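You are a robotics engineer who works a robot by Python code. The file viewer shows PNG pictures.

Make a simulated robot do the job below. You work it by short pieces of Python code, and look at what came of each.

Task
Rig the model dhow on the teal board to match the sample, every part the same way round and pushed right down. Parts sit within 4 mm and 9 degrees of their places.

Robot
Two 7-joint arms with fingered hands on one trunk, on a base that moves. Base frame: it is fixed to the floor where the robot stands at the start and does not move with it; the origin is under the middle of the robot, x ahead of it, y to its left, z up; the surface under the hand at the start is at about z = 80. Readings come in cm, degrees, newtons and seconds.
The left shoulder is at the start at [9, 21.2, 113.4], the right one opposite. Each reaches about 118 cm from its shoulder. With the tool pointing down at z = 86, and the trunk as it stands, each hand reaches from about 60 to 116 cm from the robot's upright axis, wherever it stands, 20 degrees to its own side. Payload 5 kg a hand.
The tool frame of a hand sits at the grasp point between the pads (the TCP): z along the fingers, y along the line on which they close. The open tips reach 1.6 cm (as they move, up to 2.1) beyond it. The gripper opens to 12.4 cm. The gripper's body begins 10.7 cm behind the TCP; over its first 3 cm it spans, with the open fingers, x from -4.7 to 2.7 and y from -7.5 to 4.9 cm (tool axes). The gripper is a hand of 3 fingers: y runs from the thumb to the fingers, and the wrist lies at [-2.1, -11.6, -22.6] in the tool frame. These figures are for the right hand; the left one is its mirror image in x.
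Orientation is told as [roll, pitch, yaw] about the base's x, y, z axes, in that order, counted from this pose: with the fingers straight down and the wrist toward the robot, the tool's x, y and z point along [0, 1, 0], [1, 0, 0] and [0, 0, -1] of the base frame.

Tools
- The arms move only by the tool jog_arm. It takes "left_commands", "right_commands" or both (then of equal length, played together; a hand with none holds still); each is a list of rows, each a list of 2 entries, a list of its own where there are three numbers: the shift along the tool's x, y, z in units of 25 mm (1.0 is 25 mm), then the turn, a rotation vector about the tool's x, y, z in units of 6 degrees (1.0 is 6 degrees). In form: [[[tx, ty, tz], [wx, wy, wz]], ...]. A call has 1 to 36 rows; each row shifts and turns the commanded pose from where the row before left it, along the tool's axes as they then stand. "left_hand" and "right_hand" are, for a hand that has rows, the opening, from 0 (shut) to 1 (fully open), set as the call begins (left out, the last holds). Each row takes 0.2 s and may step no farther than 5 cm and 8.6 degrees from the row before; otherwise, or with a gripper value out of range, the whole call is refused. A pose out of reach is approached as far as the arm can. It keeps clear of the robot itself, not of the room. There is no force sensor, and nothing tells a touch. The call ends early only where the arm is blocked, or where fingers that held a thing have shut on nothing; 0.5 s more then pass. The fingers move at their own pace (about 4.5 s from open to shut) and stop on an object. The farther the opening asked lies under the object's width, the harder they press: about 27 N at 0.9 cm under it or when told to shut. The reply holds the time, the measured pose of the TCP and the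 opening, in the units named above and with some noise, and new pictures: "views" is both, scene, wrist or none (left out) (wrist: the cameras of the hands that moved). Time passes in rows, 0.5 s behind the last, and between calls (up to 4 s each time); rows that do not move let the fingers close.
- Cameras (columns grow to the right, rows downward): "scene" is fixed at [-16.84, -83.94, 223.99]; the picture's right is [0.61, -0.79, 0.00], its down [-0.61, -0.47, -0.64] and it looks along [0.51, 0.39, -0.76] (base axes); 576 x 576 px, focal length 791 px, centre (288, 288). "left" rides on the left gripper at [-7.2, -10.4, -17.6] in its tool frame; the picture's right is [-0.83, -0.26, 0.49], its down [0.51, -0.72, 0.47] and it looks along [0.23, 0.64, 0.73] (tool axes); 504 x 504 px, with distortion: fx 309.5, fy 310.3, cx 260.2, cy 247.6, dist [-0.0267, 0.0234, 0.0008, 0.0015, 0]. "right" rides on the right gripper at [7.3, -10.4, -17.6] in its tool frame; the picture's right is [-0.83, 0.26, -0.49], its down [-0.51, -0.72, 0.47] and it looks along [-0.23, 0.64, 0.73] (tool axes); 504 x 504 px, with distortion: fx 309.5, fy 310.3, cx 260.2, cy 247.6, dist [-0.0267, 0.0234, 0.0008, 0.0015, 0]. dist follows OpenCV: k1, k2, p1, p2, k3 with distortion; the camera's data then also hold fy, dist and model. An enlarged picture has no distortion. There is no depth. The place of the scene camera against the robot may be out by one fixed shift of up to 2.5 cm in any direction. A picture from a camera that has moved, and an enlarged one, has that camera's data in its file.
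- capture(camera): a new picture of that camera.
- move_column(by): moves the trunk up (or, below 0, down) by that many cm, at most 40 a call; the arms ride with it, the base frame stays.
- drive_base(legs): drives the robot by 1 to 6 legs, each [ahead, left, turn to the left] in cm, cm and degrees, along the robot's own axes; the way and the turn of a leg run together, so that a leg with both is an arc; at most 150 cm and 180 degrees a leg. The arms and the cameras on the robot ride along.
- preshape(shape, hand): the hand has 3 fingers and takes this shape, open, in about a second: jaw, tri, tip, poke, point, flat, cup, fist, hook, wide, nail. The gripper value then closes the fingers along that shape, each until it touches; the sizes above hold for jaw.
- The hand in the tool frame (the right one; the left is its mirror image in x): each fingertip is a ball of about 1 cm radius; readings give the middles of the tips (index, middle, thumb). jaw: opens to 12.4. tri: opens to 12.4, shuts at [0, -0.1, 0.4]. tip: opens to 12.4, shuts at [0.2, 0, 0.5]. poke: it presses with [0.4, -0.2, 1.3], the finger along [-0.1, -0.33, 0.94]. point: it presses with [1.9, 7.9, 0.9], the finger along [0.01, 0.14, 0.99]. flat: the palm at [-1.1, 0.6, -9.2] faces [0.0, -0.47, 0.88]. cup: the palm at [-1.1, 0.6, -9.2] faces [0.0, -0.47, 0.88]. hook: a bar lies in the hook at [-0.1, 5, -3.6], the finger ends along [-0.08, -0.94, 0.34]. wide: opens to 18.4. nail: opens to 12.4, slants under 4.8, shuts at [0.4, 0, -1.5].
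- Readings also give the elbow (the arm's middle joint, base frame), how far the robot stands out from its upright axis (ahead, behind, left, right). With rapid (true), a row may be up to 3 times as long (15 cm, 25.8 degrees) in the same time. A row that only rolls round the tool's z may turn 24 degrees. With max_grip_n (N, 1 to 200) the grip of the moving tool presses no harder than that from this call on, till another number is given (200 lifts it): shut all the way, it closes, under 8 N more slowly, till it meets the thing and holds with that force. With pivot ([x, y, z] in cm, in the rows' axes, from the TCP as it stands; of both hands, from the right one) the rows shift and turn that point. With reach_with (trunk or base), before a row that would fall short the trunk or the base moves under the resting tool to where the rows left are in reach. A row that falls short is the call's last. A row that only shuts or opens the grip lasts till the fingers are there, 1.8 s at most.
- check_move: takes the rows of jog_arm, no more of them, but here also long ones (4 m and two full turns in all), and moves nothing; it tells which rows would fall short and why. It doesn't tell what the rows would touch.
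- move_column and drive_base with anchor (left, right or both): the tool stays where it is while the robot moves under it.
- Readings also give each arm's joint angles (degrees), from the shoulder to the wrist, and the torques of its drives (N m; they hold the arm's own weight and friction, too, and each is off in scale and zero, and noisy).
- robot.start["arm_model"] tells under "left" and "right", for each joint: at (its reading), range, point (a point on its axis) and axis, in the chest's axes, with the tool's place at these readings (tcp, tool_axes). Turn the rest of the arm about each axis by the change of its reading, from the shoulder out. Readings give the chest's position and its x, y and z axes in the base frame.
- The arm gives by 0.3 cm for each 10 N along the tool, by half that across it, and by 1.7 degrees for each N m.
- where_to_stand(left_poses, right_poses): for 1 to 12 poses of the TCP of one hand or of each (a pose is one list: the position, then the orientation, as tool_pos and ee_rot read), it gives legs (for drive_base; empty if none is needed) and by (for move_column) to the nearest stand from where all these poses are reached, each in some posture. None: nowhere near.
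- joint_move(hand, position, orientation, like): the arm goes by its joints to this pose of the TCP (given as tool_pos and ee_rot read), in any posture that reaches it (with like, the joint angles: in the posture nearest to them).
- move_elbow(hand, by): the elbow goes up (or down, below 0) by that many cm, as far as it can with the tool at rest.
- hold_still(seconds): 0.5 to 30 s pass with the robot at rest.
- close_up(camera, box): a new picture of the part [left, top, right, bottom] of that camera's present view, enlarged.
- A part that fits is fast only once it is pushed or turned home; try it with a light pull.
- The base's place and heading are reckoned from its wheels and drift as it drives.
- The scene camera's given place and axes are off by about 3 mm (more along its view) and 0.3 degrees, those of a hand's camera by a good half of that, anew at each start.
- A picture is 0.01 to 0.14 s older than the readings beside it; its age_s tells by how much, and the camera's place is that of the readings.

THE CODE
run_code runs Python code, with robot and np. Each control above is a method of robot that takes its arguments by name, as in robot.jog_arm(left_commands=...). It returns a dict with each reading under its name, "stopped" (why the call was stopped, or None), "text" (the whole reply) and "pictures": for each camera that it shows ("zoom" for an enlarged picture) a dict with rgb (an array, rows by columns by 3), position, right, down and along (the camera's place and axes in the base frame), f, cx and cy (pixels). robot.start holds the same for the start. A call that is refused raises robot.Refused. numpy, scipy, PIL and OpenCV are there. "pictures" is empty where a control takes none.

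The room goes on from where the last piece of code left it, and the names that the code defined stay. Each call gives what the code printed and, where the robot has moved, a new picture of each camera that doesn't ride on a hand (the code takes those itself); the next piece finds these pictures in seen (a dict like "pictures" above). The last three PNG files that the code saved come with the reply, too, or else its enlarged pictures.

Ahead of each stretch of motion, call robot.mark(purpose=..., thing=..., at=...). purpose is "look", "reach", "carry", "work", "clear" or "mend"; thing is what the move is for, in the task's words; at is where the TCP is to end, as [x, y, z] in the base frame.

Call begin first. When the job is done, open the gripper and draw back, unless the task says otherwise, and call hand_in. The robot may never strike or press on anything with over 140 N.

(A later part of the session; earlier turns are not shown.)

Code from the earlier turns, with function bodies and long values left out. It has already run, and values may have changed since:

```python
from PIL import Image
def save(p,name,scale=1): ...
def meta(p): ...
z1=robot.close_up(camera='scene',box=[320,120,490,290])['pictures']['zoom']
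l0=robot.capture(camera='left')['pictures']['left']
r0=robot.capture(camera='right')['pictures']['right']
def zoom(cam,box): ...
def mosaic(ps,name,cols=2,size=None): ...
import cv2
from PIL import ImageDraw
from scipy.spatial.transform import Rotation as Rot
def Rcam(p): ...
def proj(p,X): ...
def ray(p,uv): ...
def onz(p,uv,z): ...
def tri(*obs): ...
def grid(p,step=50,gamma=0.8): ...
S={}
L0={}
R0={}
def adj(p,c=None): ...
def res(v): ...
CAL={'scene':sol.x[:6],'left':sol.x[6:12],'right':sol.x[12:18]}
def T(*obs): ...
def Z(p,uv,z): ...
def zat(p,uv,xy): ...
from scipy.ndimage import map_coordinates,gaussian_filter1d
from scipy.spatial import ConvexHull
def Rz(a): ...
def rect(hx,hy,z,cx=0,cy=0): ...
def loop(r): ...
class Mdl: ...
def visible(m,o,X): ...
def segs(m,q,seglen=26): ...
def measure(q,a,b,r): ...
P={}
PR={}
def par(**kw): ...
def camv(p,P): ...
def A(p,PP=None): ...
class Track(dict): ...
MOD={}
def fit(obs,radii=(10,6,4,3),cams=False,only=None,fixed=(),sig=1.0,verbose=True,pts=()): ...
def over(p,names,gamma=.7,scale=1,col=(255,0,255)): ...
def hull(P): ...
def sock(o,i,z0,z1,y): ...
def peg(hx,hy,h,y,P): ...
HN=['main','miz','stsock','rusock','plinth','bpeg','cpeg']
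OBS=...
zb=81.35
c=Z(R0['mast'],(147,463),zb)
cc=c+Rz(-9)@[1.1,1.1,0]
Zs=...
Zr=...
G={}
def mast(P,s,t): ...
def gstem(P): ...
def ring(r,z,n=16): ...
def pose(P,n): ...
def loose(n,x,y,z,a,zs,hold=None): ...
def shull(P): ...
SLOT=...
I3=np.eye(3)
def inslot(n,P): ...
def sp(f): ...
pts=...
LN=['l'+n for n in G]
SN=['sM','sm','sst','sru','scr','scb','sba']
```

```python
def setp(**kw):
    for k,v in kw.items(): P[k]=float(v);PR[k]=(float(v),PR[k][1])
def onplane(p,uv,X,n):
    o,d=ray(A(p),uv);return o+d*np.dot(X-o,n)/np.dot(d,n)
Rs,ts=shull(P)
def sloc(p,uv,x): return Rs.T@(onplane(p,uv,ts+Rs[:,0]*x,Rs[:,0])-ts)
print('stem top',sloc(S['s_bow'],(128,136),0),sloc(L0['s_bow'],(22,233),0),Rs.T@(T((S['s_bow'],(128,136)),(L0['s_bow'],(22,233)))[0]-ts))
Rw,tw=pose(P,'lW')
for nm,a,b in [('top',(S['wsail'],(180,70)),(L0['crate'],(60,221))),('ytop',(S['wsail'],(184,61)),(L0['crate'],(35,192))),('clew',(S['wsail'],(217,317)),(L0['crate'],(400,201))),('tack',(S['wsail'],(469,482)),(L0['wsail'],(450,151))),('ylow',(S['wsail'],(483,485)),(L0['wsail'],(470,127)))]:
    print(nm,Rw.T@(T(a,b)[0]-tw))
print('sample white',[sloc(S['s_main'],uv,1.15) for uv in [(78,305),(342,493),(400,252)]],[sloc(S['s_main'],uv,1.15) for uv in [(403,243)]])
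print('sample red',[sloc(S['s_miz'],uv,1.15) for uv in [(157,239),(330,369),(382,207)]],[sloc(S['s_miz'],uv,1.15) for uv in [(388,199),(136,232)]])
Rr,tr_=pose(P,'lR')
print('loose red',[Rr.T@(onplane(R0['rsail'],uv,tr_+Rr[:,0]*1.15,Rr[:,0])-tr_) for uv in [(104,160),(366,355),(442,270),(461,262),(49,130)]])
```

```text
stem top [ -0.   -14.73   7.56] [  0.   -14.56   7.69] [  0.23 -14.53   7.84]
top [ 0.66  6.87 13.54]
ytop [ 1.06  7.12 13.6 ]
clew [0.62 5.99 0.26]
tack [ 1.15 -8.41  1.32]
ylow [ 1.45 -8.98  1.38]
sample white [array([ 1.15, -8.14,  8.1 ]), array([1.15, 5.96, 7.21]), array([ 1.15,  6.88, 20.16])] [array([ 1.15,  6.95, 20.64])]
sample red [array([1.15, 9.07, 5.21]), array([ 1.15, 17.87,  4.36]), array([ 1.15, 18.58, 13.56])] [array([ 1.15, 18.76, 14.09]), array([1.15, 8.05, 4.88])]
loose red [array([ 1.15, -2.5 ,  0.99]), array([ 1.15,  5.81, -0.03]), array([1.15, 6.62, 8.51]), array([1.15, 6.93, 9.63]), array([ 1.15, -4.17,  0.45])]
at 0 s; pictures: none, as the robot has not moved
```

```python
setp(st_a=42,st_l=6.6,lst_a=81,M_s=7.0,m_s=4.3,fl_z=21.2,fh=2.7,mu=.5,crx=1.25,crh=2.7,lW_a=-10,lcr_a=-15,bh=3.3,br=1.3,lm_x=57.1,lm_y=-47.8)
def plate(pts,x0,x1): return np.array([[x,y,z] for x in (x0,x1) for y,z in pts],float)
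def rod(a,b,r):
    a=np.array(a,float);b=np.array(b,float);d=(b-a)/np.linalg.norm(b-a);u=np.array([1.,0,0]);v=np.cross(d,u)
    return np.array([e+r*(np.cos(t)*u+np.sin(t)*v) for e in (a,b) for t in np.arange(8)*np.pi/4])
WPL=[(-8.3,1.2),(6,.25),(6.9,13.4)];RPL=[(-2.9,1.0),(5.85,.1),(6.6,9.3)]
G['W']=lambda P:sock(P['sl'],P['sli'],0,P['W_h'],0).occ(plate(WPL,.86,1.15)).occ(rod([1.1,-9,1.2],[1.1,7.1,13.7],.4))
G['R']=lambda P:sock(P['sl'],P['sli'],0,P['Rr_h'],0).occ(plate(RPL,.86,1.15)).occ(rod([1.1,-4,.55],[1.1,6.8,9.75],.42))
MOD['sM']=lambda P:(sock(P['so'],P['si'],0,P['sH'],0)+inslot('M',P)+inslot('fl',P)+inslot('W',P)).tf(*shull(P))
S['flag']['mask']=[[(470,150),(420,200),(375,320),(345,440),(315,576),(576,576),(576,70)]]
O2=[('lW',S['wsail']),('lW',L0['wsail']),('lcr',S['wsail']),('lcr',L0['crate']),('lru',S['rud']),('lst',S['rud']),('lba',S['rud']),('lfl',S['flag']),('lcb',S['flag']),('lcb',R0['cabin']),('lm',R0['cabin']),('lR',R0['rsail']),('lM',R0['mast'])]
O3=[('sM',S['s_main']),('sM',R0['s_bow']),('sM',L0['s_bow']),('sM',L0['s_main']),('sm',S['s_miz']),('sm',R0['s_miz']),('sm',L0['s_main']),('sst',S['s_bow']),('sst',L0['s_bow']),('scr',S['s_bow']),('scr',L0['s_bow']),('scr',R0['s_bow']),('scb',S['s_stern']),('scb',R0['s_stern']),('sru',S['s_stern']),('sru',R0['s_stern']),('sba',S['s_miz']),('sba',L0['s_main']),('sba',R0['s_miz'])]
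HP=['so','si','sH','mH','stH','y_miz','y_pl','y_bar','y_cr','y_st','y_ru','ro','ri','ruB','ruH']
fit(O2+O3,radii=(12,9,6,4),fixed=HP,verbose=False)
fit(OBS+O2+O3,radii=(5,3),cams=True)
mosaic([over(p,LN) for p in [S['wsail'],S['rud'],S['flag'],R0['mast'],R0['rsail'],R0['cabin']]],'a.png',cols=3)
mosaic([over(p,SN+LN) for p in [L0['crate'],S['s_main'],S['s_miz'],L0['s_main'],L0['s_bow'],L0['wsail']]],'b.png',cols=3)
```

```text
n 1249 med 0.23 M_s=7.03(0.03) M_t=23.55(0.11) Rr_h=4.64(0.07) W_h=4.50(0.05) bh=3.18(0.02) br=1.31(0.01) cbh=2.89(0.02) cbx=2.20(0.01) cby=2.53(0.01) ch=0.15(0.01) chh=0.24(0.02) crh=2.59(0.02) crx=1.32(0.01) cry=1.40(0.01) deck=89.58(0.15) fh=2.37(0.04) fl_z=21.54(0.08) fw=0.82(0.01) ha=-9.29(0.10) hx=86.97(0.13) hy=-27.22(0.11) lM_a=-10.09(0.64) lM_hh=2.56(0.07) lM_ho=1.11(0.01) lM_hx=-0.00(0.04) lM_hy=-0.02(0.02) lM_p=0.02(0.26) lM_r=-0.13(0.06) lM_x=83.85(0.14) lM_y=-52.11(0.13) lM_z=-0.00(0.02) lR_a=170.80(1.05) lR_ho=0.79(0.05) lR_hx=0.01(0.05) lR_hy=-0.00(0.05) lR_p=0.01(0.29) lR_r=0.11(0.28) lR_x=70.34(0.13) lR_y=-41.80(0.12) lR_z=1.83(0.19) lW_a=-6.36(0.45) lW_ho=0.78(0.01) lW_hx=-0.04(0.02) lW_hy=-0.04(0.02) lW_p=-0.15(0.15) lW_r=-0.25(0.18) lW_x=76.52(0.12) lW_y=1.87(0.14) lW_z=1.96(0.05) lba_a=0.00(8.00) lba_p=-0.00(0.29) lba_r=-0.08(0.28) lba_x=79.86(0.12) lba_y=-13.17(0.12) lba_z=0.00(0.02) lcb_a=-24.41(0.19) lcb_p=0.14(0.25) lcb_r=-0.06(0.24) lcb_x=63.19(0.11) lcb_y=-43.05(0.11) lcb_z=-0.00(0.02) lcr_a=-16.38(0.28) lcr_p=0.55(0.20) lcr_r=0.32(0.27) lcr_x=76.50(0.13) lcr_y=11.97(0.16) lcr_z=-0.00(0.02) left0=-0.05(0.12) left1=0.05(0.11) left2=-0.16(0.11) left3=-0.03(0.07) left4=-0.25(0.07) left5=0.11(0.07) lfl_a=-98.99(1.40) lfl_ho=0.79(0.02) lfl_hx=-0.01(0.04) lfl_hy=0.00(0.03) lfl_p=-0.00(0.29) lfl_r=0.06(0.29) lfl_x=60.48(0.12) lfl_y=-34.02(0.11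) lfl_z=1.16(0.10) lm_a=-9.25(0.67) lm_hh=1.99(0.25) lm_ho=1.16(0.01) lm_hx=-0.01(0.03) lm_hy=0.00(0.02) lm_p=0.27(0.09) lm_r=-0.18(0.07) lm_x=57.14(0.12) lm_y=-47.72(0.12) lm_z=0.00(0.02) lru_a=170.79(0.79) lru_ho=1.11(0.02) lru_hx=0.01(0.03) lru_hy=-0.01(0.03) lru_p=0.05(0.29) lru_r=0.01(0.29) lru_x=73.74(0.12) lru_y=-14.93(0.12) lru_z=5.18(0.07) lst_a=78.81(0.49) lst_hh=2.73(0.06) lst_ho=1.11(0.01) lst_hx=0.00(0.04) lst_hy=0.02(0.03) lst_p=0.05(0.28) lst_r=0.23(0.26) lst_x=69.65(0.12) lst_y=-27.47(0.11) lst_z=-0.00(0.02) mH=3.18(0.02) m_s=4.52(0.04) m_t=17.53(0.06) ml=0.66(0.01) mt=0.20(0.01) mtl=0.46(0.03) mu=0.51(0.00) pg=0.51(0.01) pgh=1.60(0.02) plh=0.97(0.02) plx=1.85(0.01) ply=2.15(0.01) rft=0.02(0.02) rfx=2.44(0.01) rfy=2.76(0.01) rh=1.98(0.03) ri=0.68(0.01) right0=-0.02(0.12) right1=-0.02(0.12) right2=0.22(0.11) right3=-0.00(0.08) right4=0.19(0.06) right5=-0.14(0.07) ro=1.09(0.01) ruB=-2.38(0.03) ruH=-0.01(0.02) rw=0.72(0.01) ry0=-0.68(0.02) ry1=2.82(0.02) sH=3.59(0.02) sa=171.80(0.10) scene0=1.15(0.21) scene1=0.43(0.21) scene2=-1.37(0.46) scene3=-0.21(0.06) scene4=-0.10(0.07) scene5=-0.20(0.07) sdeck=87.99(0.17) si=0.68(0.00) sl=0.83(0.00) sli=0.54(0.01) so=1.09(0.00) stH=2.38(0.02) st_a=42.12(0.26) st_cl=2.71(0.03) st_cw=0.67(0.01) st_dz=-0.34(0.05) st_h=2.65(0.04) st_l=7.26(0.04) st_w=0.65(0.01) sx=109.63(0.18) sy=-19.24(0.13) y_bar=6.00(0.02) y_cr=-5.03(0.02) y_miz=12.00(0.04) y_pl=18.48(0.06) y_ru=24.58(0.08) y_st=-10.00(0.03) zb=81.44(0.17)
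at 0 s; pictures: a.png, b.png
```

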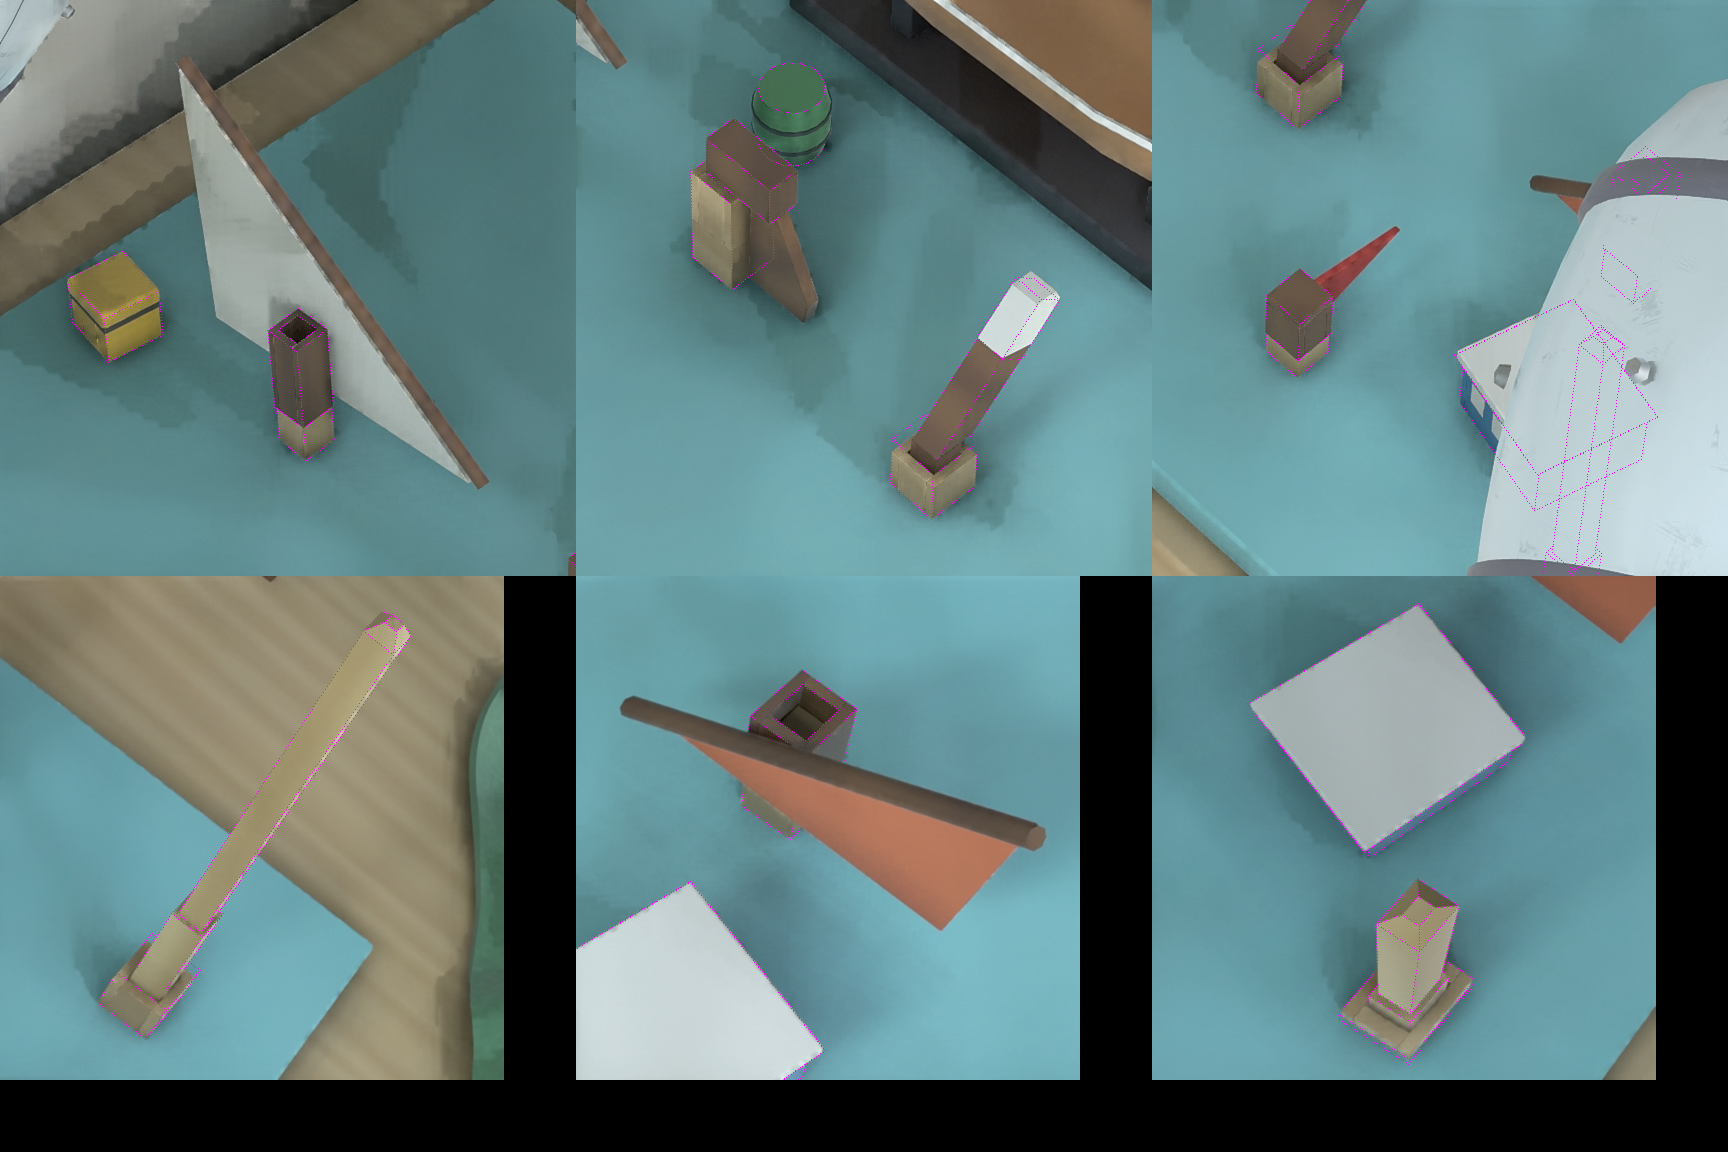

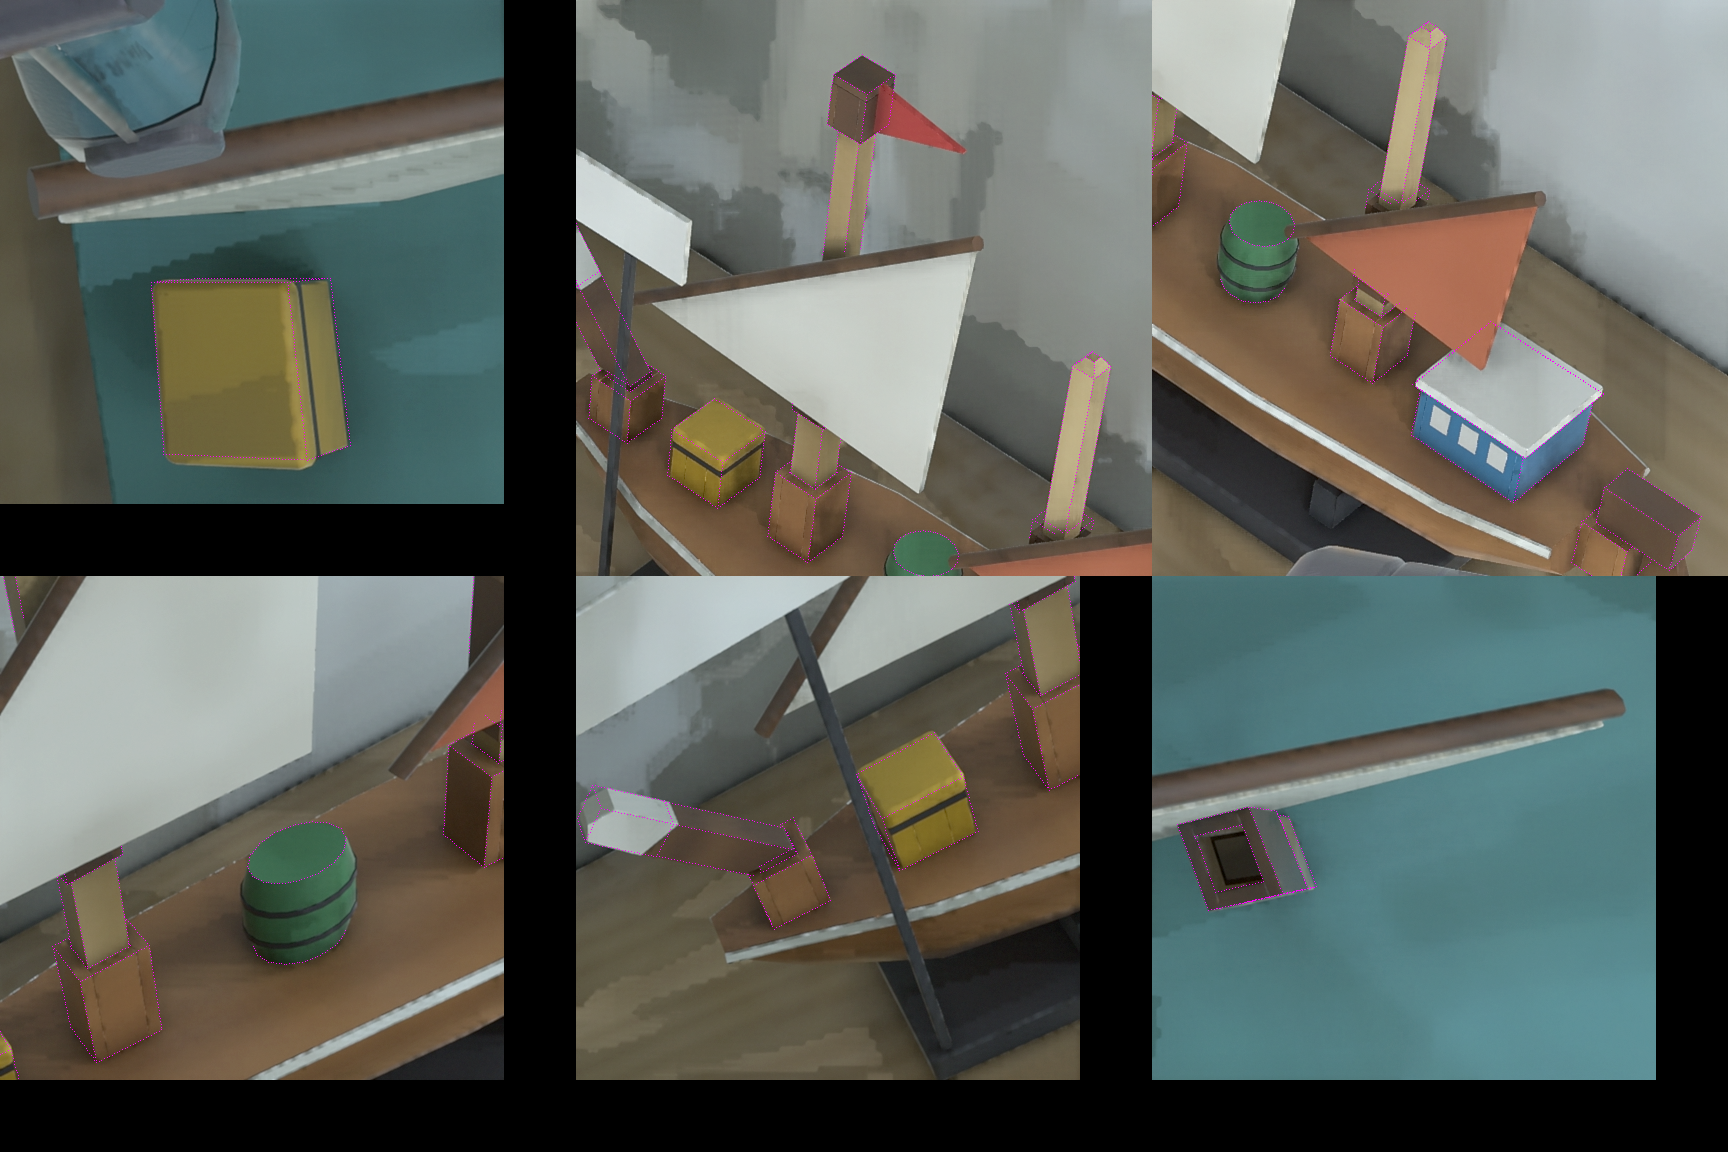

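```python
RT0=np.array([[0,1,0],[1,0,0],[0,0,-1.]]).T
def Rtool(rpy): return Rot.from_euler('xyz',rpy,degrees=True).as_matrix()@RT0
def rpy(R): return Rot.from_matrix(R@RT0.T).as_euler('xyz',degrees=True)
AM=robot.start['arm_model'];ST=robot.start
def chest(st=None):
    st=ST if st is None else st
    return np.array(st['chest axes'],float).T,np.array(st['chest position'],float)
def rodr(a,t):
    K=np.array([[0,-a[2],a[1]],[a[2],0,-a[0]],[-a[1],a[0],0]]);return I3+np.sin(t)*K+(1-np.cos(t))*K@K
AMn={h:dict(at=np.array(AM[h]['at']),rg=np.array(AM[h]['range']),pt=np.array(AM[h]['point']),ax=np.array(AM[h]['axis'])/np.linalg.norm(AM[h]['axis'],axis=1)[:,None],tcp=np.array(AM[h]['tcp']),R=Rot.from_matrix(np.array(AM[h]['tool_axes']).T).as_matrix()) for h in AM}
def fk(h,q,ch=None):
    m=AMn[h];R,t=chest() if ch is None else ch;pts=[];axs=[]
    for i in range(7):
        pts.append(R@m['pt'][i]+t);axs.append(R@m['ax'][i])
        Ri=rodr(m['ax'][i],np.radians(q[i]-m['at'][i]));t=t+R@(m['pt'][i]-Ri@m['pt'][i]);R=R@Ri
    return R@m['tcp']+t,R@m['R'],np.array(pts),np.array(axs)
def ik(h,p,R,q0,ch=None,n=60):
    q=np.array(q0,float);rg=AMn[h]['rg']
    for _ in range(n):
        x,Rx,pts,axs=fk(h,q,ch);e=np.r_[(p-x)/30,Rot.from_matrix(R@Rx.T).as_rotvec()]
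        if np.linalg.norm(e)<1e-3: return q
        J=np.vstack([np.cross(axs,x-pts).T/30,axs.T])
        for _ in range(2):
            dq=J.T@np.linalg.solve(J@J.T+1e-3*np.eye(6),e)
            bl=((q<=rg[:,0])&(dq<0))|((q>=rg[:,1])&(dq>0))
            if not bl.any(): break
            J[:,bl]=0
        dq*=min(1,.4/abs(dq).max());q=np.clip(q+np.degrees(dq),rg[:,0],rg[:,1])
    return None
rng=np.random.default_rng(0)
def survey(h,p,o,n=60,ch=None,show=3):
    rg=AMn[h]['rg'];out=[]
    for _ in range(n):
        q=ik(h,np.array(p,float),Rtool(o),rng.uniform(rg[:,0],rg[:,1])*.8,ch)
        if q is not None: out.append((np.minimum(q-rg[:,0],rg[:,1]-q).min(),q,fk(h,q,ch)[2][3]))
    out.sort(key=lambda a:-a[0]);print(h,p,o,len(out))
    for m,q,e in out[:show]: print('    margin %.0f'%m,np.round(q),'elbow',np.round(e))
    return out
for h in AM: print(fk(h,ST[h+'_joint angles'])[0],fk(h,ST[h+'_joint angles'])[2][3:])
for h,p,o in [('left',[76.5,12,83.5],[-6,0,-16]),('left',[86.2,-32.2,92],[0,0,-9]),('left',[73.6,-16,88],[0,0,81]),('left',[91.1,-2,91],[0,0,-99]),('right',[73.6,-16,88],[0,0,171]),('right',[73.6,-16,88],[0,0,-99]),('right',[91.1,-2,91],[0,0,81]),('right',[91.1,-2,91],[0,0,-9]),('right',[91.1,-2,91],[0,0,171]),('right',[70.3,-41.8,86.5],[35,0,171]),('right',[70.3,-41.8,86.5],[0,0,171]),('right',[88.9,-15.4,97],[35,0,-9]),('right',[88.9,-15.4,97],[35,0,171]),('left',[88.9,-15.4,110],[35,0,171])]:
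    survey(h,p,o,n=40,show=2)
w1=zoom('scene',[120,250,280,460]);w2=zoom('scene',[250,100,370,220])
mosaic([grid(w1,gamma=.6),grid(w2,gamma=.6),grid(l0,gamma=.6)],'a.png',cols=3)
```

```text
[ 85.7    3.81 105.33] [[ 51.73  17.93  91.61]
 [ 61.06  13.93 102.08]
 [ 74.14   5.92 127.89]
 [ 77.45   5.92 123.5 ]]
[ 63.43 -57.13 116.43] [[ 11.84 -68.27 122.33]
 [ 25.15 -67.69 128.27]
 [ 51.87 -59.21 139.  ]
 [ 55.18 -59.22 134.61]]
left [76.5, 12, 83.5] [-6, 0, -16] 22
    margin 33 [  90.   46.  -57.  111. -129.   73. -137.] elbow [40. 53. 96.]
    margin 33 [100.  49. -69. 111.  54. -67.  48.] elbow [ 41.  55. 101.]
left [86.2, -32.2, 92] [0, 0, -9] 21
    margin 16 [125.  -7. -90.  62.  58. -73.  65.] elbow [ 56.  12. 114.]
    margin 16 [121.  -7. -84.  63.  52. -76.  63.] elbow [ 56.  12. 112.]
left [73.6, -16, 88] [0, 0, 81] 7
    margin 8 [ 136.   -5. -110.   75.  -87.  107.  -24.] elbow [ 56.  13. 122.]
    margin 5 [ 134.   -5. -107.   75.   90. -110.  156.] elbow [ 56.  14. 121.]
left [91.1, -2, 91] [0, 0, -99] 18
    margin 37 [121.  15. -84.  49. -61.  78. 111.] elbow [ 56.  30. 112.]
    margin 34 [ 133.   14. -113.   49.  -33.   69.  103.] elbow [ 56.  29. 120.]
right [73.6, -16, 88] [0, 0, 171] 11
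    margin 12 [ 131.   32. -106.   77.  -52.  103.   54.] elbow [ 52. -43. 118.]
    margin 12 [ 131.   32. -105.   77.  -52.  103.   54.] elbow [ 52. -43. 118.]
right [73.6, -16, 88] [0, 0, -99] 10
    margin 11 [ 142.   27. -119.   97.  -86.  104.  -17.] elbow [ 52. -40. 126.]
    margin 9 [ 144.   26. -121.   97.   96. -102.  163.] elbow [ 52. -39. 127.]
right [91.1, -2, 91] [0, 0, 81] 18
    margin 43 [126.  24. -94.  62. -59.  62. 129.] elbow [ 54. -38. 115.]
    margin 42 [124.  25. -90.  62. -62.  64. 130.] elbow [ 54. -38. 114.]
right [91.1, -2, 91] [0, 0, -9] 24
    margin 40 [ 130.   25. -100.   85. -119.   72. -104.] elbow [ 54. -38. 118.]
    margin 39 [ 131.   25. -101.   85.   61.  -71.   77.] elbow [ 54. -38. 119.]
right [91.1, -2, 91] [0, 0, 171] 0
right [70.3, -41.8, 86.5] [35, 0, 171] 22
    margin 3 [ 146.   31. -144.   78.  -58.  105.   49.] elbow [ 49. -44. 127.]
    margin 1 [ 138.   38. -128.   78.  -68.  114.   54.] elbow [ 48. -48. 121.]
right [70.3, -41.8, 86.5] [0, 0, 171] 33
    margin 13 [ 144.   48. -130.   79.  128. -102. -150.] elbow [ 42. -55. 123.]
    margin 12 [ -32.  135.   43.   79.  132.  -99. -152.] elbow [ 43. -53. 126.]
code12:29: RuntimeWarning: divide by zero encountered in scalar divide
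  dq*=min(1,.4/abs(dq).max());q=np.clip(q+np.degrees(dq),rg[:,0],rg[:,1])
right [88.9, -15.4, 97] [35, 0, -9] 32
    margin 46 [ 91.  41. -41.  97.  58. -69.  60.] elbow [ 42. -51.  96.]
    margin 45 [ 90.  40. -39.  97.  57. -70.  59.] elbow [ 42. -50.  95.]
right [88.9, -15.4, 97] [35, 0, 171] 0
left [88.9, -15.4, 110] [35, 0, 171] 0
at 0 s; pictures: a.png
```

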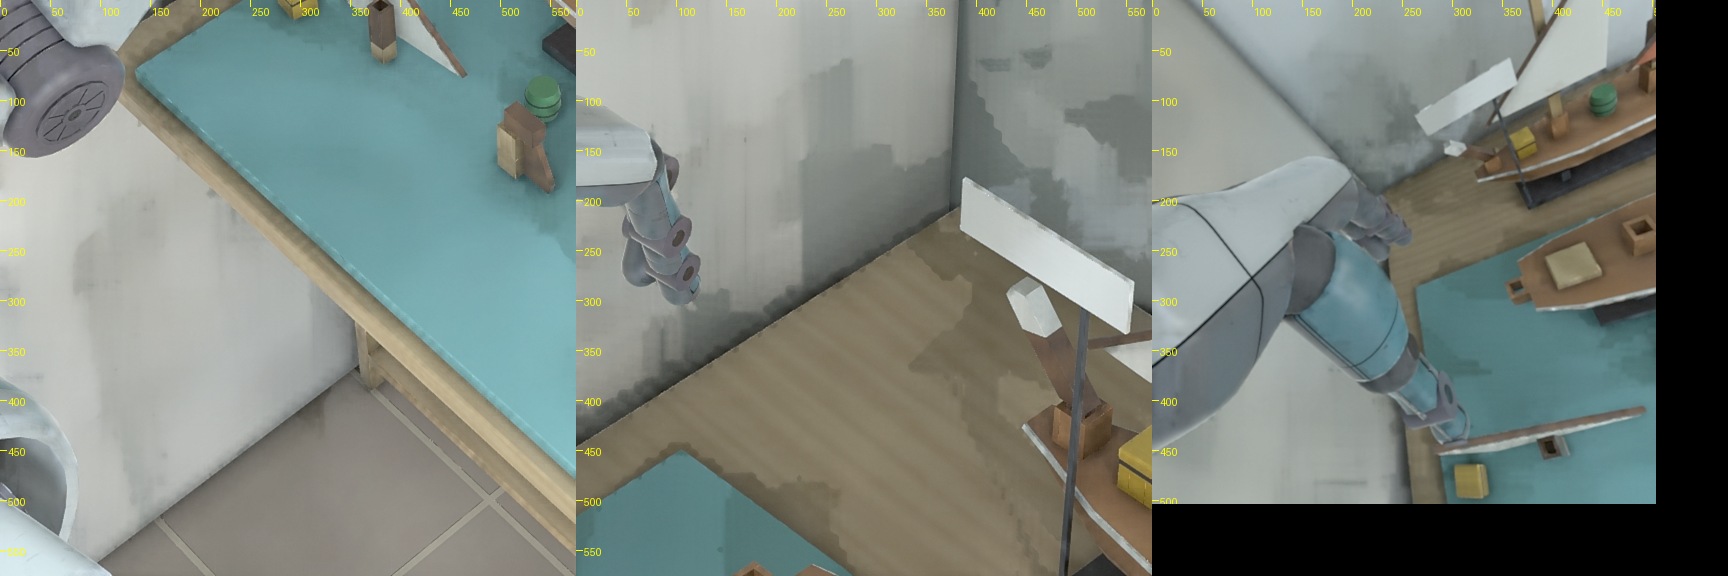

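```python
def T(*obs): return tri(*[(A(p),uv) for p,uv in obs])
def Z(p,uv,z): return onz(A(p),uv,z)
print(Z(w1,(100,561),0),Z(w1,(355,364),0),'table edge',Z(w2,(0,447),80),Z(w2,(375,212),80),Z(w1,(120,110),80),Z(w1,(576,505),80))
def xy2(o1,o2):
    (a,d),(b,e)=ray(A(o1[0]),o1[1]),ray(A(o2[0]),o2[1]);t=np.linalg.solve(np.c_[d[:2],-e[:2]],(b-a)[:2]);return (a+d*t[0])[:2]
print('corner',xy2((w2,(383,30)),(l0,(100,66))),xy2((w2,(376,190)),(l0,(160,127))))
CMD={h:[np.array(ST[h+'_tool_pos'],float),Rtool([0,0,0])] for h in ('left','right')}
def rows_for(p,R,poses):
    rows=[]
    for p2,R2 in poses:
        rows.append([(R.T@(p2-p)/2.5).tolist(),(np.degrees(Rot.from_matrix(R.T@R2).as_rotvec())/6).tolist()]);p,R=p2,R2
    return rows
def line(p,R,p2,R2,v=3.5,w=7.5,n=None):
    p2=np.array(p2,float);rv=Rot.from_matrix(R2@R.T).as_rotvec()
    n=n or int(max(1,np.ceil(np.linalg.norm(p2-p)/v-1e-6),np.ceil(np.degrees(np.linalg.norm(rv))/w-1e-6)))
    return [(p+(p2-p)*k/n,Rot.from_rotvec(rv*k/n).as_matrix()@R) for k in range(1,n+1)]
p,R=CMD['left']
ps=line(p,R,[76.5,12.5,102],Rtool([-6,0,-16]));ps+=line(*ps[-1],[76.5,12,83.5],Rtool([-6,0,-16]))
r=robot.check_move(left_commands=rows_for(p,R,ps));print(r)
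print(robot.where_to_stand(right_poses=[[70.3,-41.8,86.5,35,0,171],[88.9,-15.4,97,35,0,-9]])['text'])
```

```text
[49.84 27.76  0.  ] [88.31 21.85 -0.  ] table edge [101.08  17.2   80.  ] [130.27  12.33  80.  ] [58.57 17.04 80.  ] [ 51.19 -37.92  80.  ]
corner [132.87  14.11] [132.49  13.81]
{'stopped': None, 'text': 'every row is in reach\nleft fingertips at the last pose, as now bent (base frame): [[83.0, 9.2, 83.2], [83.7, 11.6, 82.8], [69.6, 14.0, 83.3]]', 'every row is in reach': '', 'left fingertips at the last pose, as now bent (base frame)': [[83.0, 9.2, 83.2], [83.7, 11.6, 82.8], [69.6, 14.0, 83.3]], 'pictures': {}}
legs: []
by: -10.0
at 0 s; pictures: scene
```

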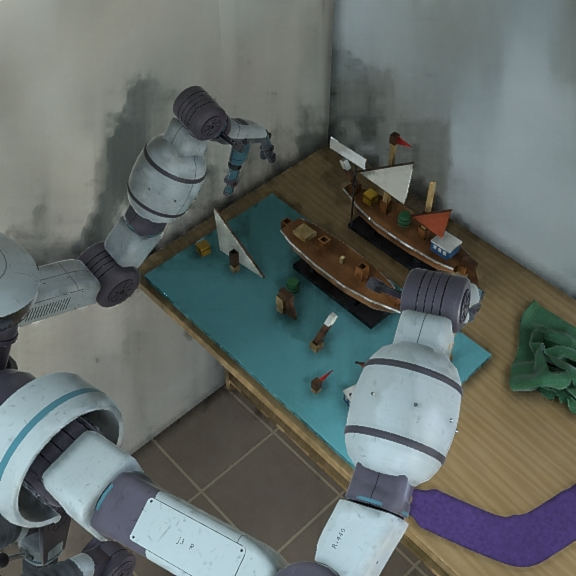

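```python
from scipy.spatial import cKDTree
def Rg(yaw,lean=0,pitch=0):
    # lean>0: the hand leans toward the tool's +x side (turn about the closing line)
    return Rz(yaw)@Rot.from_euler('y',pitch,degrees=True).as_matrix()@Rot.from_euler('x',-lean,degrees=True).as_matrix()@RT0
def ypl(R,near=0):
    a=Rot.from_matrix(R@RT0.T).as_euler('xyz',degrees=True);y=a[2]+360*np.round((near-a[2])/360);return np.array([y,-a[0],a[1]])
YAW={'left':0.,'right':0.}
def path(h,wps,blend=1.0,start=None):
    # wps: (pos,(yaw,lean,pitch) or R or None,speed in cm a row); corners are rounded
    p,R=CMD[h] if start is None else start;K=[np.r_[p,ypl(R,YAW[h])]];Ts=[0]
    for q,o,v in wps:
        o=K[-1][3:] if o is None else (ypl(o,K[-1][3]) if np.ndim(o)==2 else np.r_[o,0,0][:3])
        k=np.r_[q,o];d=k-K[-1];K.append(k);Ts.append(Ts[-1]+max(np.linalg.norm(d[:3])/v,np.linalg.norm(d[3:])/min(7.6,v*4),.2))
    K=np.array(K);n=int(np.ceil(Ts[-1]+blend-1e-6));out=[]
    for t in np.linspace(0,Ts[-1]+blend,n+1)[1:]:
        tt=np.linspace(t-blend,t,21);k=np.array([np.interp(tt,Ts,K[:,j]).mean() for j in range(6)])
        out.append((k[:3],Rg(*k[3:])))
    return out
LOG=[]
def upd(r):
    global ST
    ST={**ST,**{k:v for k,v in r.items() if k!='pictures'}};LOG.append(ST)
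def meas(h): return np.array(ST[h+'_tool_pos'],float),Rtool(ST[h+'_ee_rot'])
def report(h):
    p,R=meas(h);print(f"t={ST['clock']} stop={ST['stopped']} pos",p,'err',p-CMD[h][0],'rot err',np.degrees(Rot.from_matrix(R@CMD[h][1].T).as_rotvec()),'w',ST[h+'_width'],'\n   q',ST[h+'_joint angles'],'elbow',ST[h+'_elbow'],'chest',ST['chest position'],'\n   tips',ST[h+'_fingertips'],'tq',ST[h+'_joint torques'])
def run(h,ps,width=None,grip=None,quiet=False):
    for i in range(0,len(ps),36):
        c=ps[i:i+36];kw={h+'_commands':rows_for(*CMD[h],c)}
        if width is not None and i==0: kw[h+'_hand']=float(np.clip(width/12.4,0,1))
        if grip is not None and i==0: kw['max_grip_n']=grip
        r=robot.jog_arm(**kw);upd(r)
        for p,R in c: YAW[h]=ypl(R,YAW[h])[0]
        CMD[h]=[c[-1][0].copy(),c[-1][1].copy()]
        if r['stopped']: print('STOPPED',r['text']);break
    if not quiet: report(h)
    return r
def hold(h,n,**kw): return run(h,[tuple(CMD[h])]*n,**kw)
# --- clearance model
XTRA=dict(ru=[plate([(1.5,0),(2.7,0),(4.6,-3.6),(4.2,-4.9),(1.3,-4.6)],-.25,.25),np.vstack([rect(.65,.65,0),rect(.65,.65,-2.4)])],fl=[plate([(.8,.3),(.8,2.3),(5,1.5)],-.15,.15)])
WHERE={n:'loose' for n in G}
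def slot(n): R,t=hull(P);return R,R@np.array(SLOT[n](P),float)+t
def cloud(vs,step=.5):
    out=[]
    for v in vs:
        for s in ConvexHull(v).simplices:
            a,b,c=v[s];n=int(max(np.linalg.norm(b-a),np.linalg.norm(c-a),np.linalg.norm(c-b))/step)+2
            i,j=np.meshgrid(np.linspace(0,1,n),np.linspace(0,1,n));m=i+j<=1.0001
            out.append(a+np.outer(i[m],b-a)+np.outer(j[m],c-a))
    X=np.vstack(out);return X[np.unique(np.round(X/.25),axis=0,return_index=True)[1]]
def pcloud(n): return cloud(G[n](P).V+XTRA.get(n,[]))
def world(skip=()):
    W={}
    for n in G:
        c=pcloud(n);Rs,ts=shull(P);W['sample '+n]=(c+SLOT[n](P))@Rs.T+ts
        if n in skip or WHERE[n]=='hand': continue
        R,t=pose(P,'l'+n) if WHERE[n]=='loose' else slot(n);W[n]=c@R.T+t
    W['sample']=np.vstack([W.pop(k) for k in list(W) if k.startswith('sample ')]+[cloud([np.vstack([rect(.4,6,z,107.1,-11.3) for z in (101,106)]),np.vstack([rect(.3,.3,z,107.1,-11.3) for z in (81,102)])])])
    for n in HN: W[n]=cloud(MOD[n](P).V[:1])
    R,t=hull(P);dk=np.array([[s*w,y,z] for s in(-1,1) for w,y in [(1,-13),(3.7,-6),(5.2,1),(5.3,9),(4.5,18),(3.1,23.5)] for z in (0,-3)])
    W['hull']=cloud([dk],.7)@R.T+t
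    return {k:cKDTree(v) for k,v in W.items()}
def caps(a,b,r,r2=None):
    a=np.array(a,float);b=np.array(b,float);r2=r2 or r;n=int(np.linalg.norm(b-a)/(.6*r))+2
    return [np.r_[a+(b-a)*t,r+(r2-r)*t] for t in np.linspace(0,1,n)]
def handsph(h,w):
    D={}
    for nm,x in (('index',.85),('middle',-1.6)): D[nm]=caps([x,w/2+1,.5],[x,w/3+3.6,-3.5],1,1.2)+caps([x,w/3+3.6,-3.5],[x,3.2,-8],1.2,1.5)
    D['thumb']=caps([0,-w/2-1,.4],[0,-w/3-3,-4],1,1.3)+caps([0,-w/3-3,-4],[0,-5.3,-9],1.5,2.4)
    D['palm']=sum([caps([x,-5.3,-13],[x,2.7,-11.2],2.3) for x in (-2.5,-1,.5)],[])+caps([-1.2,-4,-14.5],[-2.1,-11.6,-22.6],4)
    D['wrist']=[[-2.1,-11.6,-22.6,6.2]];D['cam']=[[7.5,-11,-18.3,3.6]]
    return {k:np.array(v)*([-1,1,1,1] if h=='left' else 1) for k,v in D.items()}
def envd(X):
    wall=(27.7-.163*(X[:,0]-50)-X[:,1])*.987;u=(X[:,0]-(57+.16*X[:,1]))*.987
    return wall,np.where(u>0,X[:,2]-P['zb'],np.hypot(u,np.maximum(0,X[:,2]-P['zb'])))
def check(h,ps,w,skip=(),held=None,lim=2.5,q0=None,api=True,start=None):
    W=world(skip);q=np.array(ST[h+'_joint angles'] if q0 is None else q0,float);best={};ws=np.broadcast_to(w,len(ps))
    hc=None if held is None else pcloud(held[0])@held[1].T+held[2]
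    o='left' if h=='right' else 'right';xo,Ro,po,_=fk(o,ST[o+'_joint angles'])
    def armsph(pt): d=(pt[3]-pt[5])/np.linalg.norm(pt[3]-pt[5]);return np.array(caps(pt[5],pt[5]+d*12,4.5)+caps(pt[5]+d*17,pt[5]+d*26,7.6)+caps(pt[5]+d*32,pt[3],5,6.8)+caps(pt[3],pt[1],6))
    oth=np.vstack([np.c_[v[:,:3]@Ro.T+xo,v[:,3]] for v in handsph(o,ST[o+'_width']).values()]+[armsph(po)])
    def note(k,d,i):
        if d<best.get(k,(lim,))[0]: best[k]=(round(float(d),2),i)
    mm=99
    for i,(p,R) in enumerate(ps):
        q2=ik(h,p,R,q)
        if q2 is None: print('own IK fails at row',i)
        else: q=q2;mm=min(mm,np.minimum(q-AMn[h]['rg'][:,0],AMn[h]['rg'][:,1]-q).min())
        B={k:np.c_[v[:,:3]@R.T+p,v[:,3]] for k,v in handsph(h,ws[i]).items()};B['arm']=armsph(fk(h,q)[2])
        if hc is not None: B['held']=np.c_[hc@R.T+p,np.zeros(len(hc))]
        for k,s in B.items():
            for n,t in W.items(): note((k,n),(t.query(s[:,:3],distance_upper_bound=15)[0]-s[:,3]).min(),i)
            a,b=envd(s[:,:3]);note((k,'wall'),(a-s[:,3]).min(),i);note((k,'board'),(b-s[:,3]).min(),i)
            s=s[::max(1,len(s)//200)];note((k,'other arm'),(np.linalg.norm(s[:,None,:3]-oth[None,:,:3],axis=2)-s[:,3:4]-oth[:,3]).min(),i)
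    print(len(ps),'rows; q end',np.round(q),'margin %.0f'%mm,'elbow',fk(h,q)[2][3],'\n near:',best)
    if api: print(' ',robot.check_move(**{h+'_commands':rows_for(*CMD[h],ps if len(ps)<=36 else ps[::-2][::-1])})['text'].split('\n'+h+' fingertips')[0])
    return q
def grasp_of(R,t,g,Rl,tip=(0,0,.45)):
    Rt=R@Rl;return R@np.array(g,float)+t-Rt@np.array(tip),Rt
a=np.radians(42);g_st=[0,-2.8*np.sin(a),2.31+2.8*np.cos(a)];Rl_st=Rg(0,40)
pg,Rgr=grasp_of(*pose(P,'lst'),g_st,Rl_st);print(pg,ypl(Rgr))
pre=pg-Rgr[:,2]*5+[0,0,1]
ps=path('right',[(pre+[-2,-3,9],Rgr,3.5),(pre,Rgr,2.5)],blend=3)
check('right',ps+path('right',[(pg,Rgr,1)],start=ps[-1]),4.3)
```

```text
[ 71.21 -27.8   86.17] [78.81 39.9  -0.21]
26 rows; q end [-18. 113.  33. 123.  57. -15. -15.] margin 15 elbow [ 27.43 -64.32 123.91] 
 near: {('middle', 'st'): (1.5, 24), ('index', 'st'): (1.5, 25), ('thumb', 'st'): (1.5, 25)}
  every row is in reach
at 0 s; pictures: scene
```

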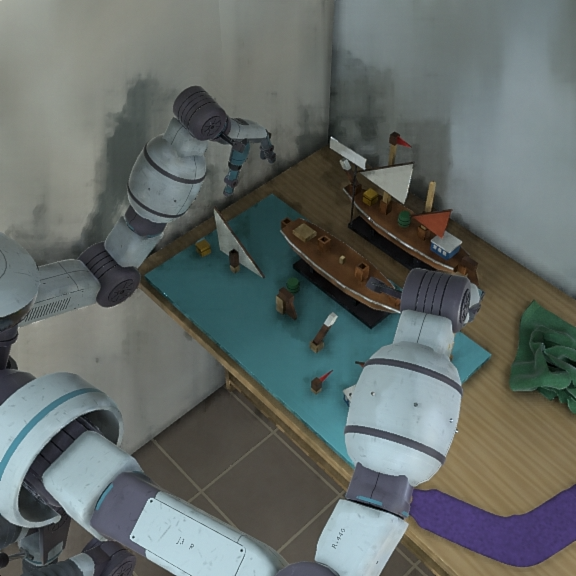

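```python
robot.mark(purpose='reach',thing='stem post',at=pg.tolist())
r=run('right',ps,width=4.6)
NSH=[0];LASTSH={}
def shotid(cam):
    key=(cam,len(LOG))
    if key not in LASTSH:
        NSH[0]+=1;s=f'sh{NSH[0]}';LASTSH[key]=s;par(**{f'{s}_{i}':(0,.04 if i<3 else .06) for i in range(6)})
    return LASTSH[key]
def snap(cam):
    p=robot.capture(camera=cam)['pictures'][cam];p['cam']=cam
    if cam!='scene': p['shot']=shotid(cam)
    return p
def zoomat(full,X,cm=4.5,minh=42):
    q=A(full);uv=proj(q,X)[0];N=full['rgb'].shape[0];d=np.dot(np.array(X)-q['position'],q['along'])
    if d<=0 or not(-5<uv[0]<N+5 and -5<uv[1]<N+5): return None
    h=int(min(N/2,max(minh*N/504,cm*q['f']/d)));c=np.clip(np.round(uv),h,N-h)
    p=zoom(full['cam'],[c[0]-h,c[1]-h,c[0]+h,c[1]+h])
    if 'shot' in full: p['shot']=full['shot']
    return p
def centre(nm): return np.array(MOD[nm](P).E).reshape(-1,3).mean(0)
f=snap('right');z=zoomat(f,centre('lst'),5.5)
mosaic([over(f,LN+HN,scale=1.5),over(z,['lst'],scale=1.5)],'a.png')
```

```text
t=4.2 stop=None pos [ 68.15 -27.18  91.08] err [0.09 0.01 0.08] rot err [-0.09  0.12 -0.21] w 4.68 
   q [-7.0, 111.4, 27.7, 128.2, 64.8, -18.9, -19.3] elbow [23.51, -64.89, 125.96] chest [7.5, -0.03, 114.61] 
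   tips [[0.82, 3.17, 0.48], [-1.5, 3.33, 0.51], [0.02, -3.33, 0.3]] tq [16.04, 16.2, 8.7, -2.56, -0.37, 2.17, -0.08]
at 4 s; pictures: scene, a.png
```

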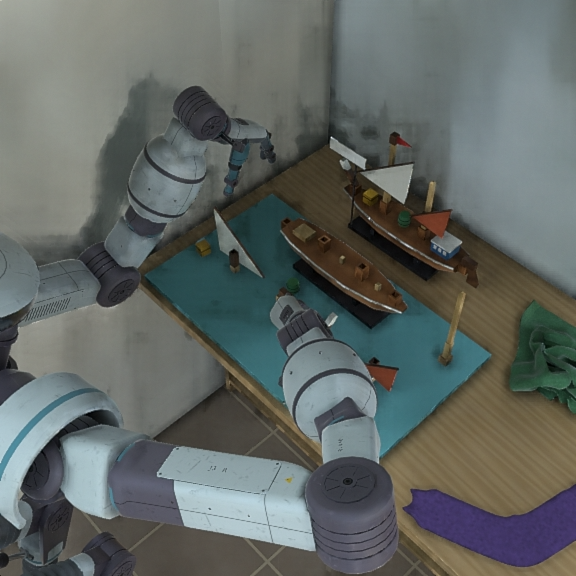

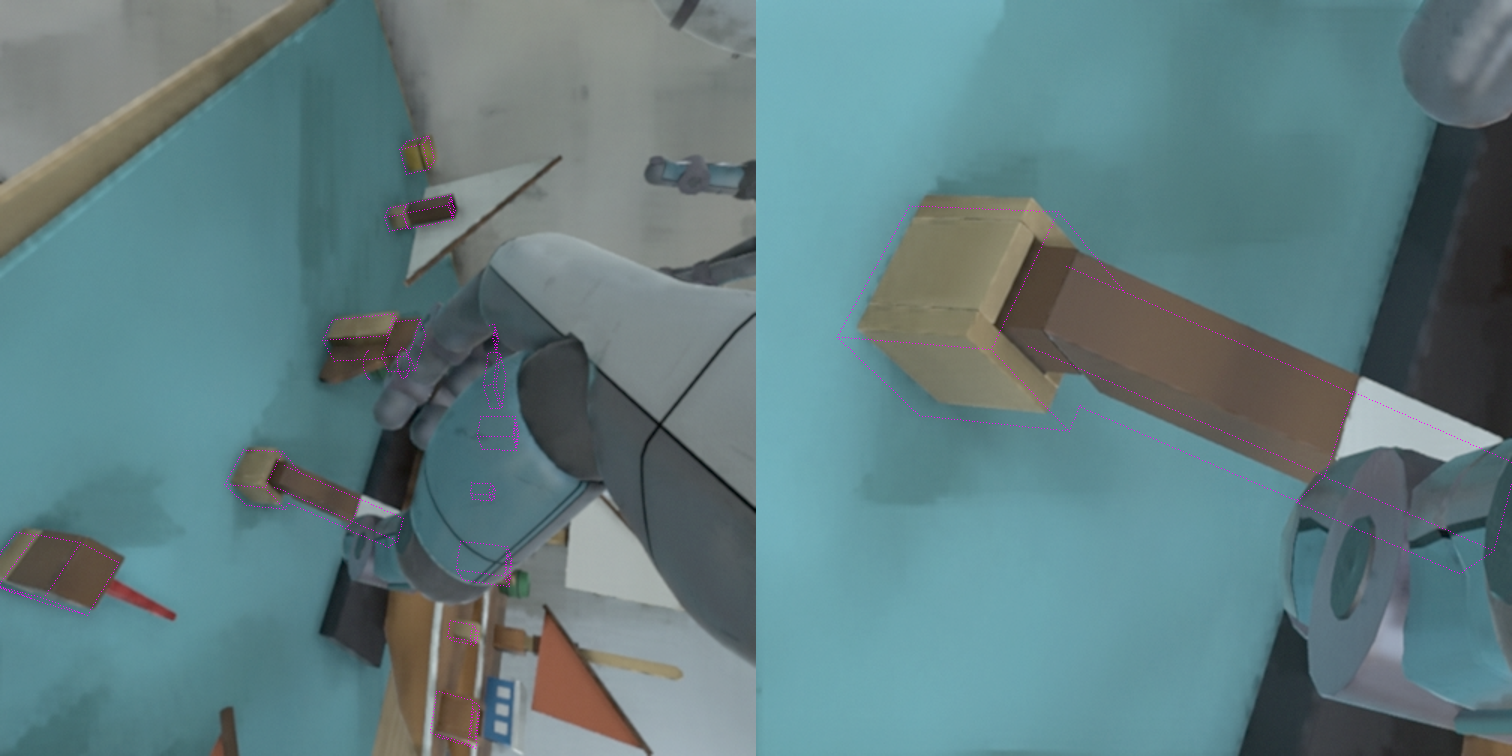

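```python
def camintool(p,h,st):
    pp,R=np.array(st[h+'_tool_pos']),Rtool(st[h+'_ee_rot']);return R.T@(p['position']-pp),Rcam(p)@R
print(camintool(r0,'right',robot.start)[0],camintool(f,'right',ST)[0],CMD['right'][1].T@(f['position']-CMD['right'][0]))
with np.printoptions(precision=4): print(Rcam(r0)@RT0,'\n',Rcam(f)@CMD['right'][1]);print(snap('right')['position'],f['position'],z['position'],snap('left')['position'],l0['position'])
for d,s in ((L0,'shL0'),(R0,'shR0')):
    par(**{f'{s}_{i}':(0,.04 if i<3 else .06) for i in range(6)})
    for p in d.values(): p['shot']=s
sc=snap('scene')
V1={n:zoomat(f,centre(n),3.5) for n in ['lfl','lru','lW','lcr','stsock','scb','sm']};V1['lst']=z
z['mask']=[[(370,290),(504,280),(504,504),(340,504),(340,340)]]
S1={n:zoomat(sc,centre(n),9) for n in ['lM','stsock','lR','sru']}
mosaic([over(p,[n]) for n,p in V1.items()],'a.png',cols=4)
mosaic([over(p,LN+HN+SN) for n,p in S1.items()],'b.png',cols=2)
```

```text
[  7.1  -10.55 -17.74] [  7.31 -10.42 -17.9 ] [  7.18 -10.32 -17.95]
[[-0.83    0.2607 -0.493 ]
 [-0.5068 -0.7217  0.4716]
 [-0.2328  0.6412  0.7312]] 
 [[-0.8296  0.262  -0.493 ]
 [-0.5066 -0.7243  0.4676]
 [-0.2346  0.6377  0.7337]]
[ 49.35 -34.04 100.13] [ 49.35 -34.04 100.13] [ 49.35 -34.04 100.13] [ 75.05  -3.45 123.01] [ 75.05  -3.43 123.01]
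at 4 s; pictures: b.png
```

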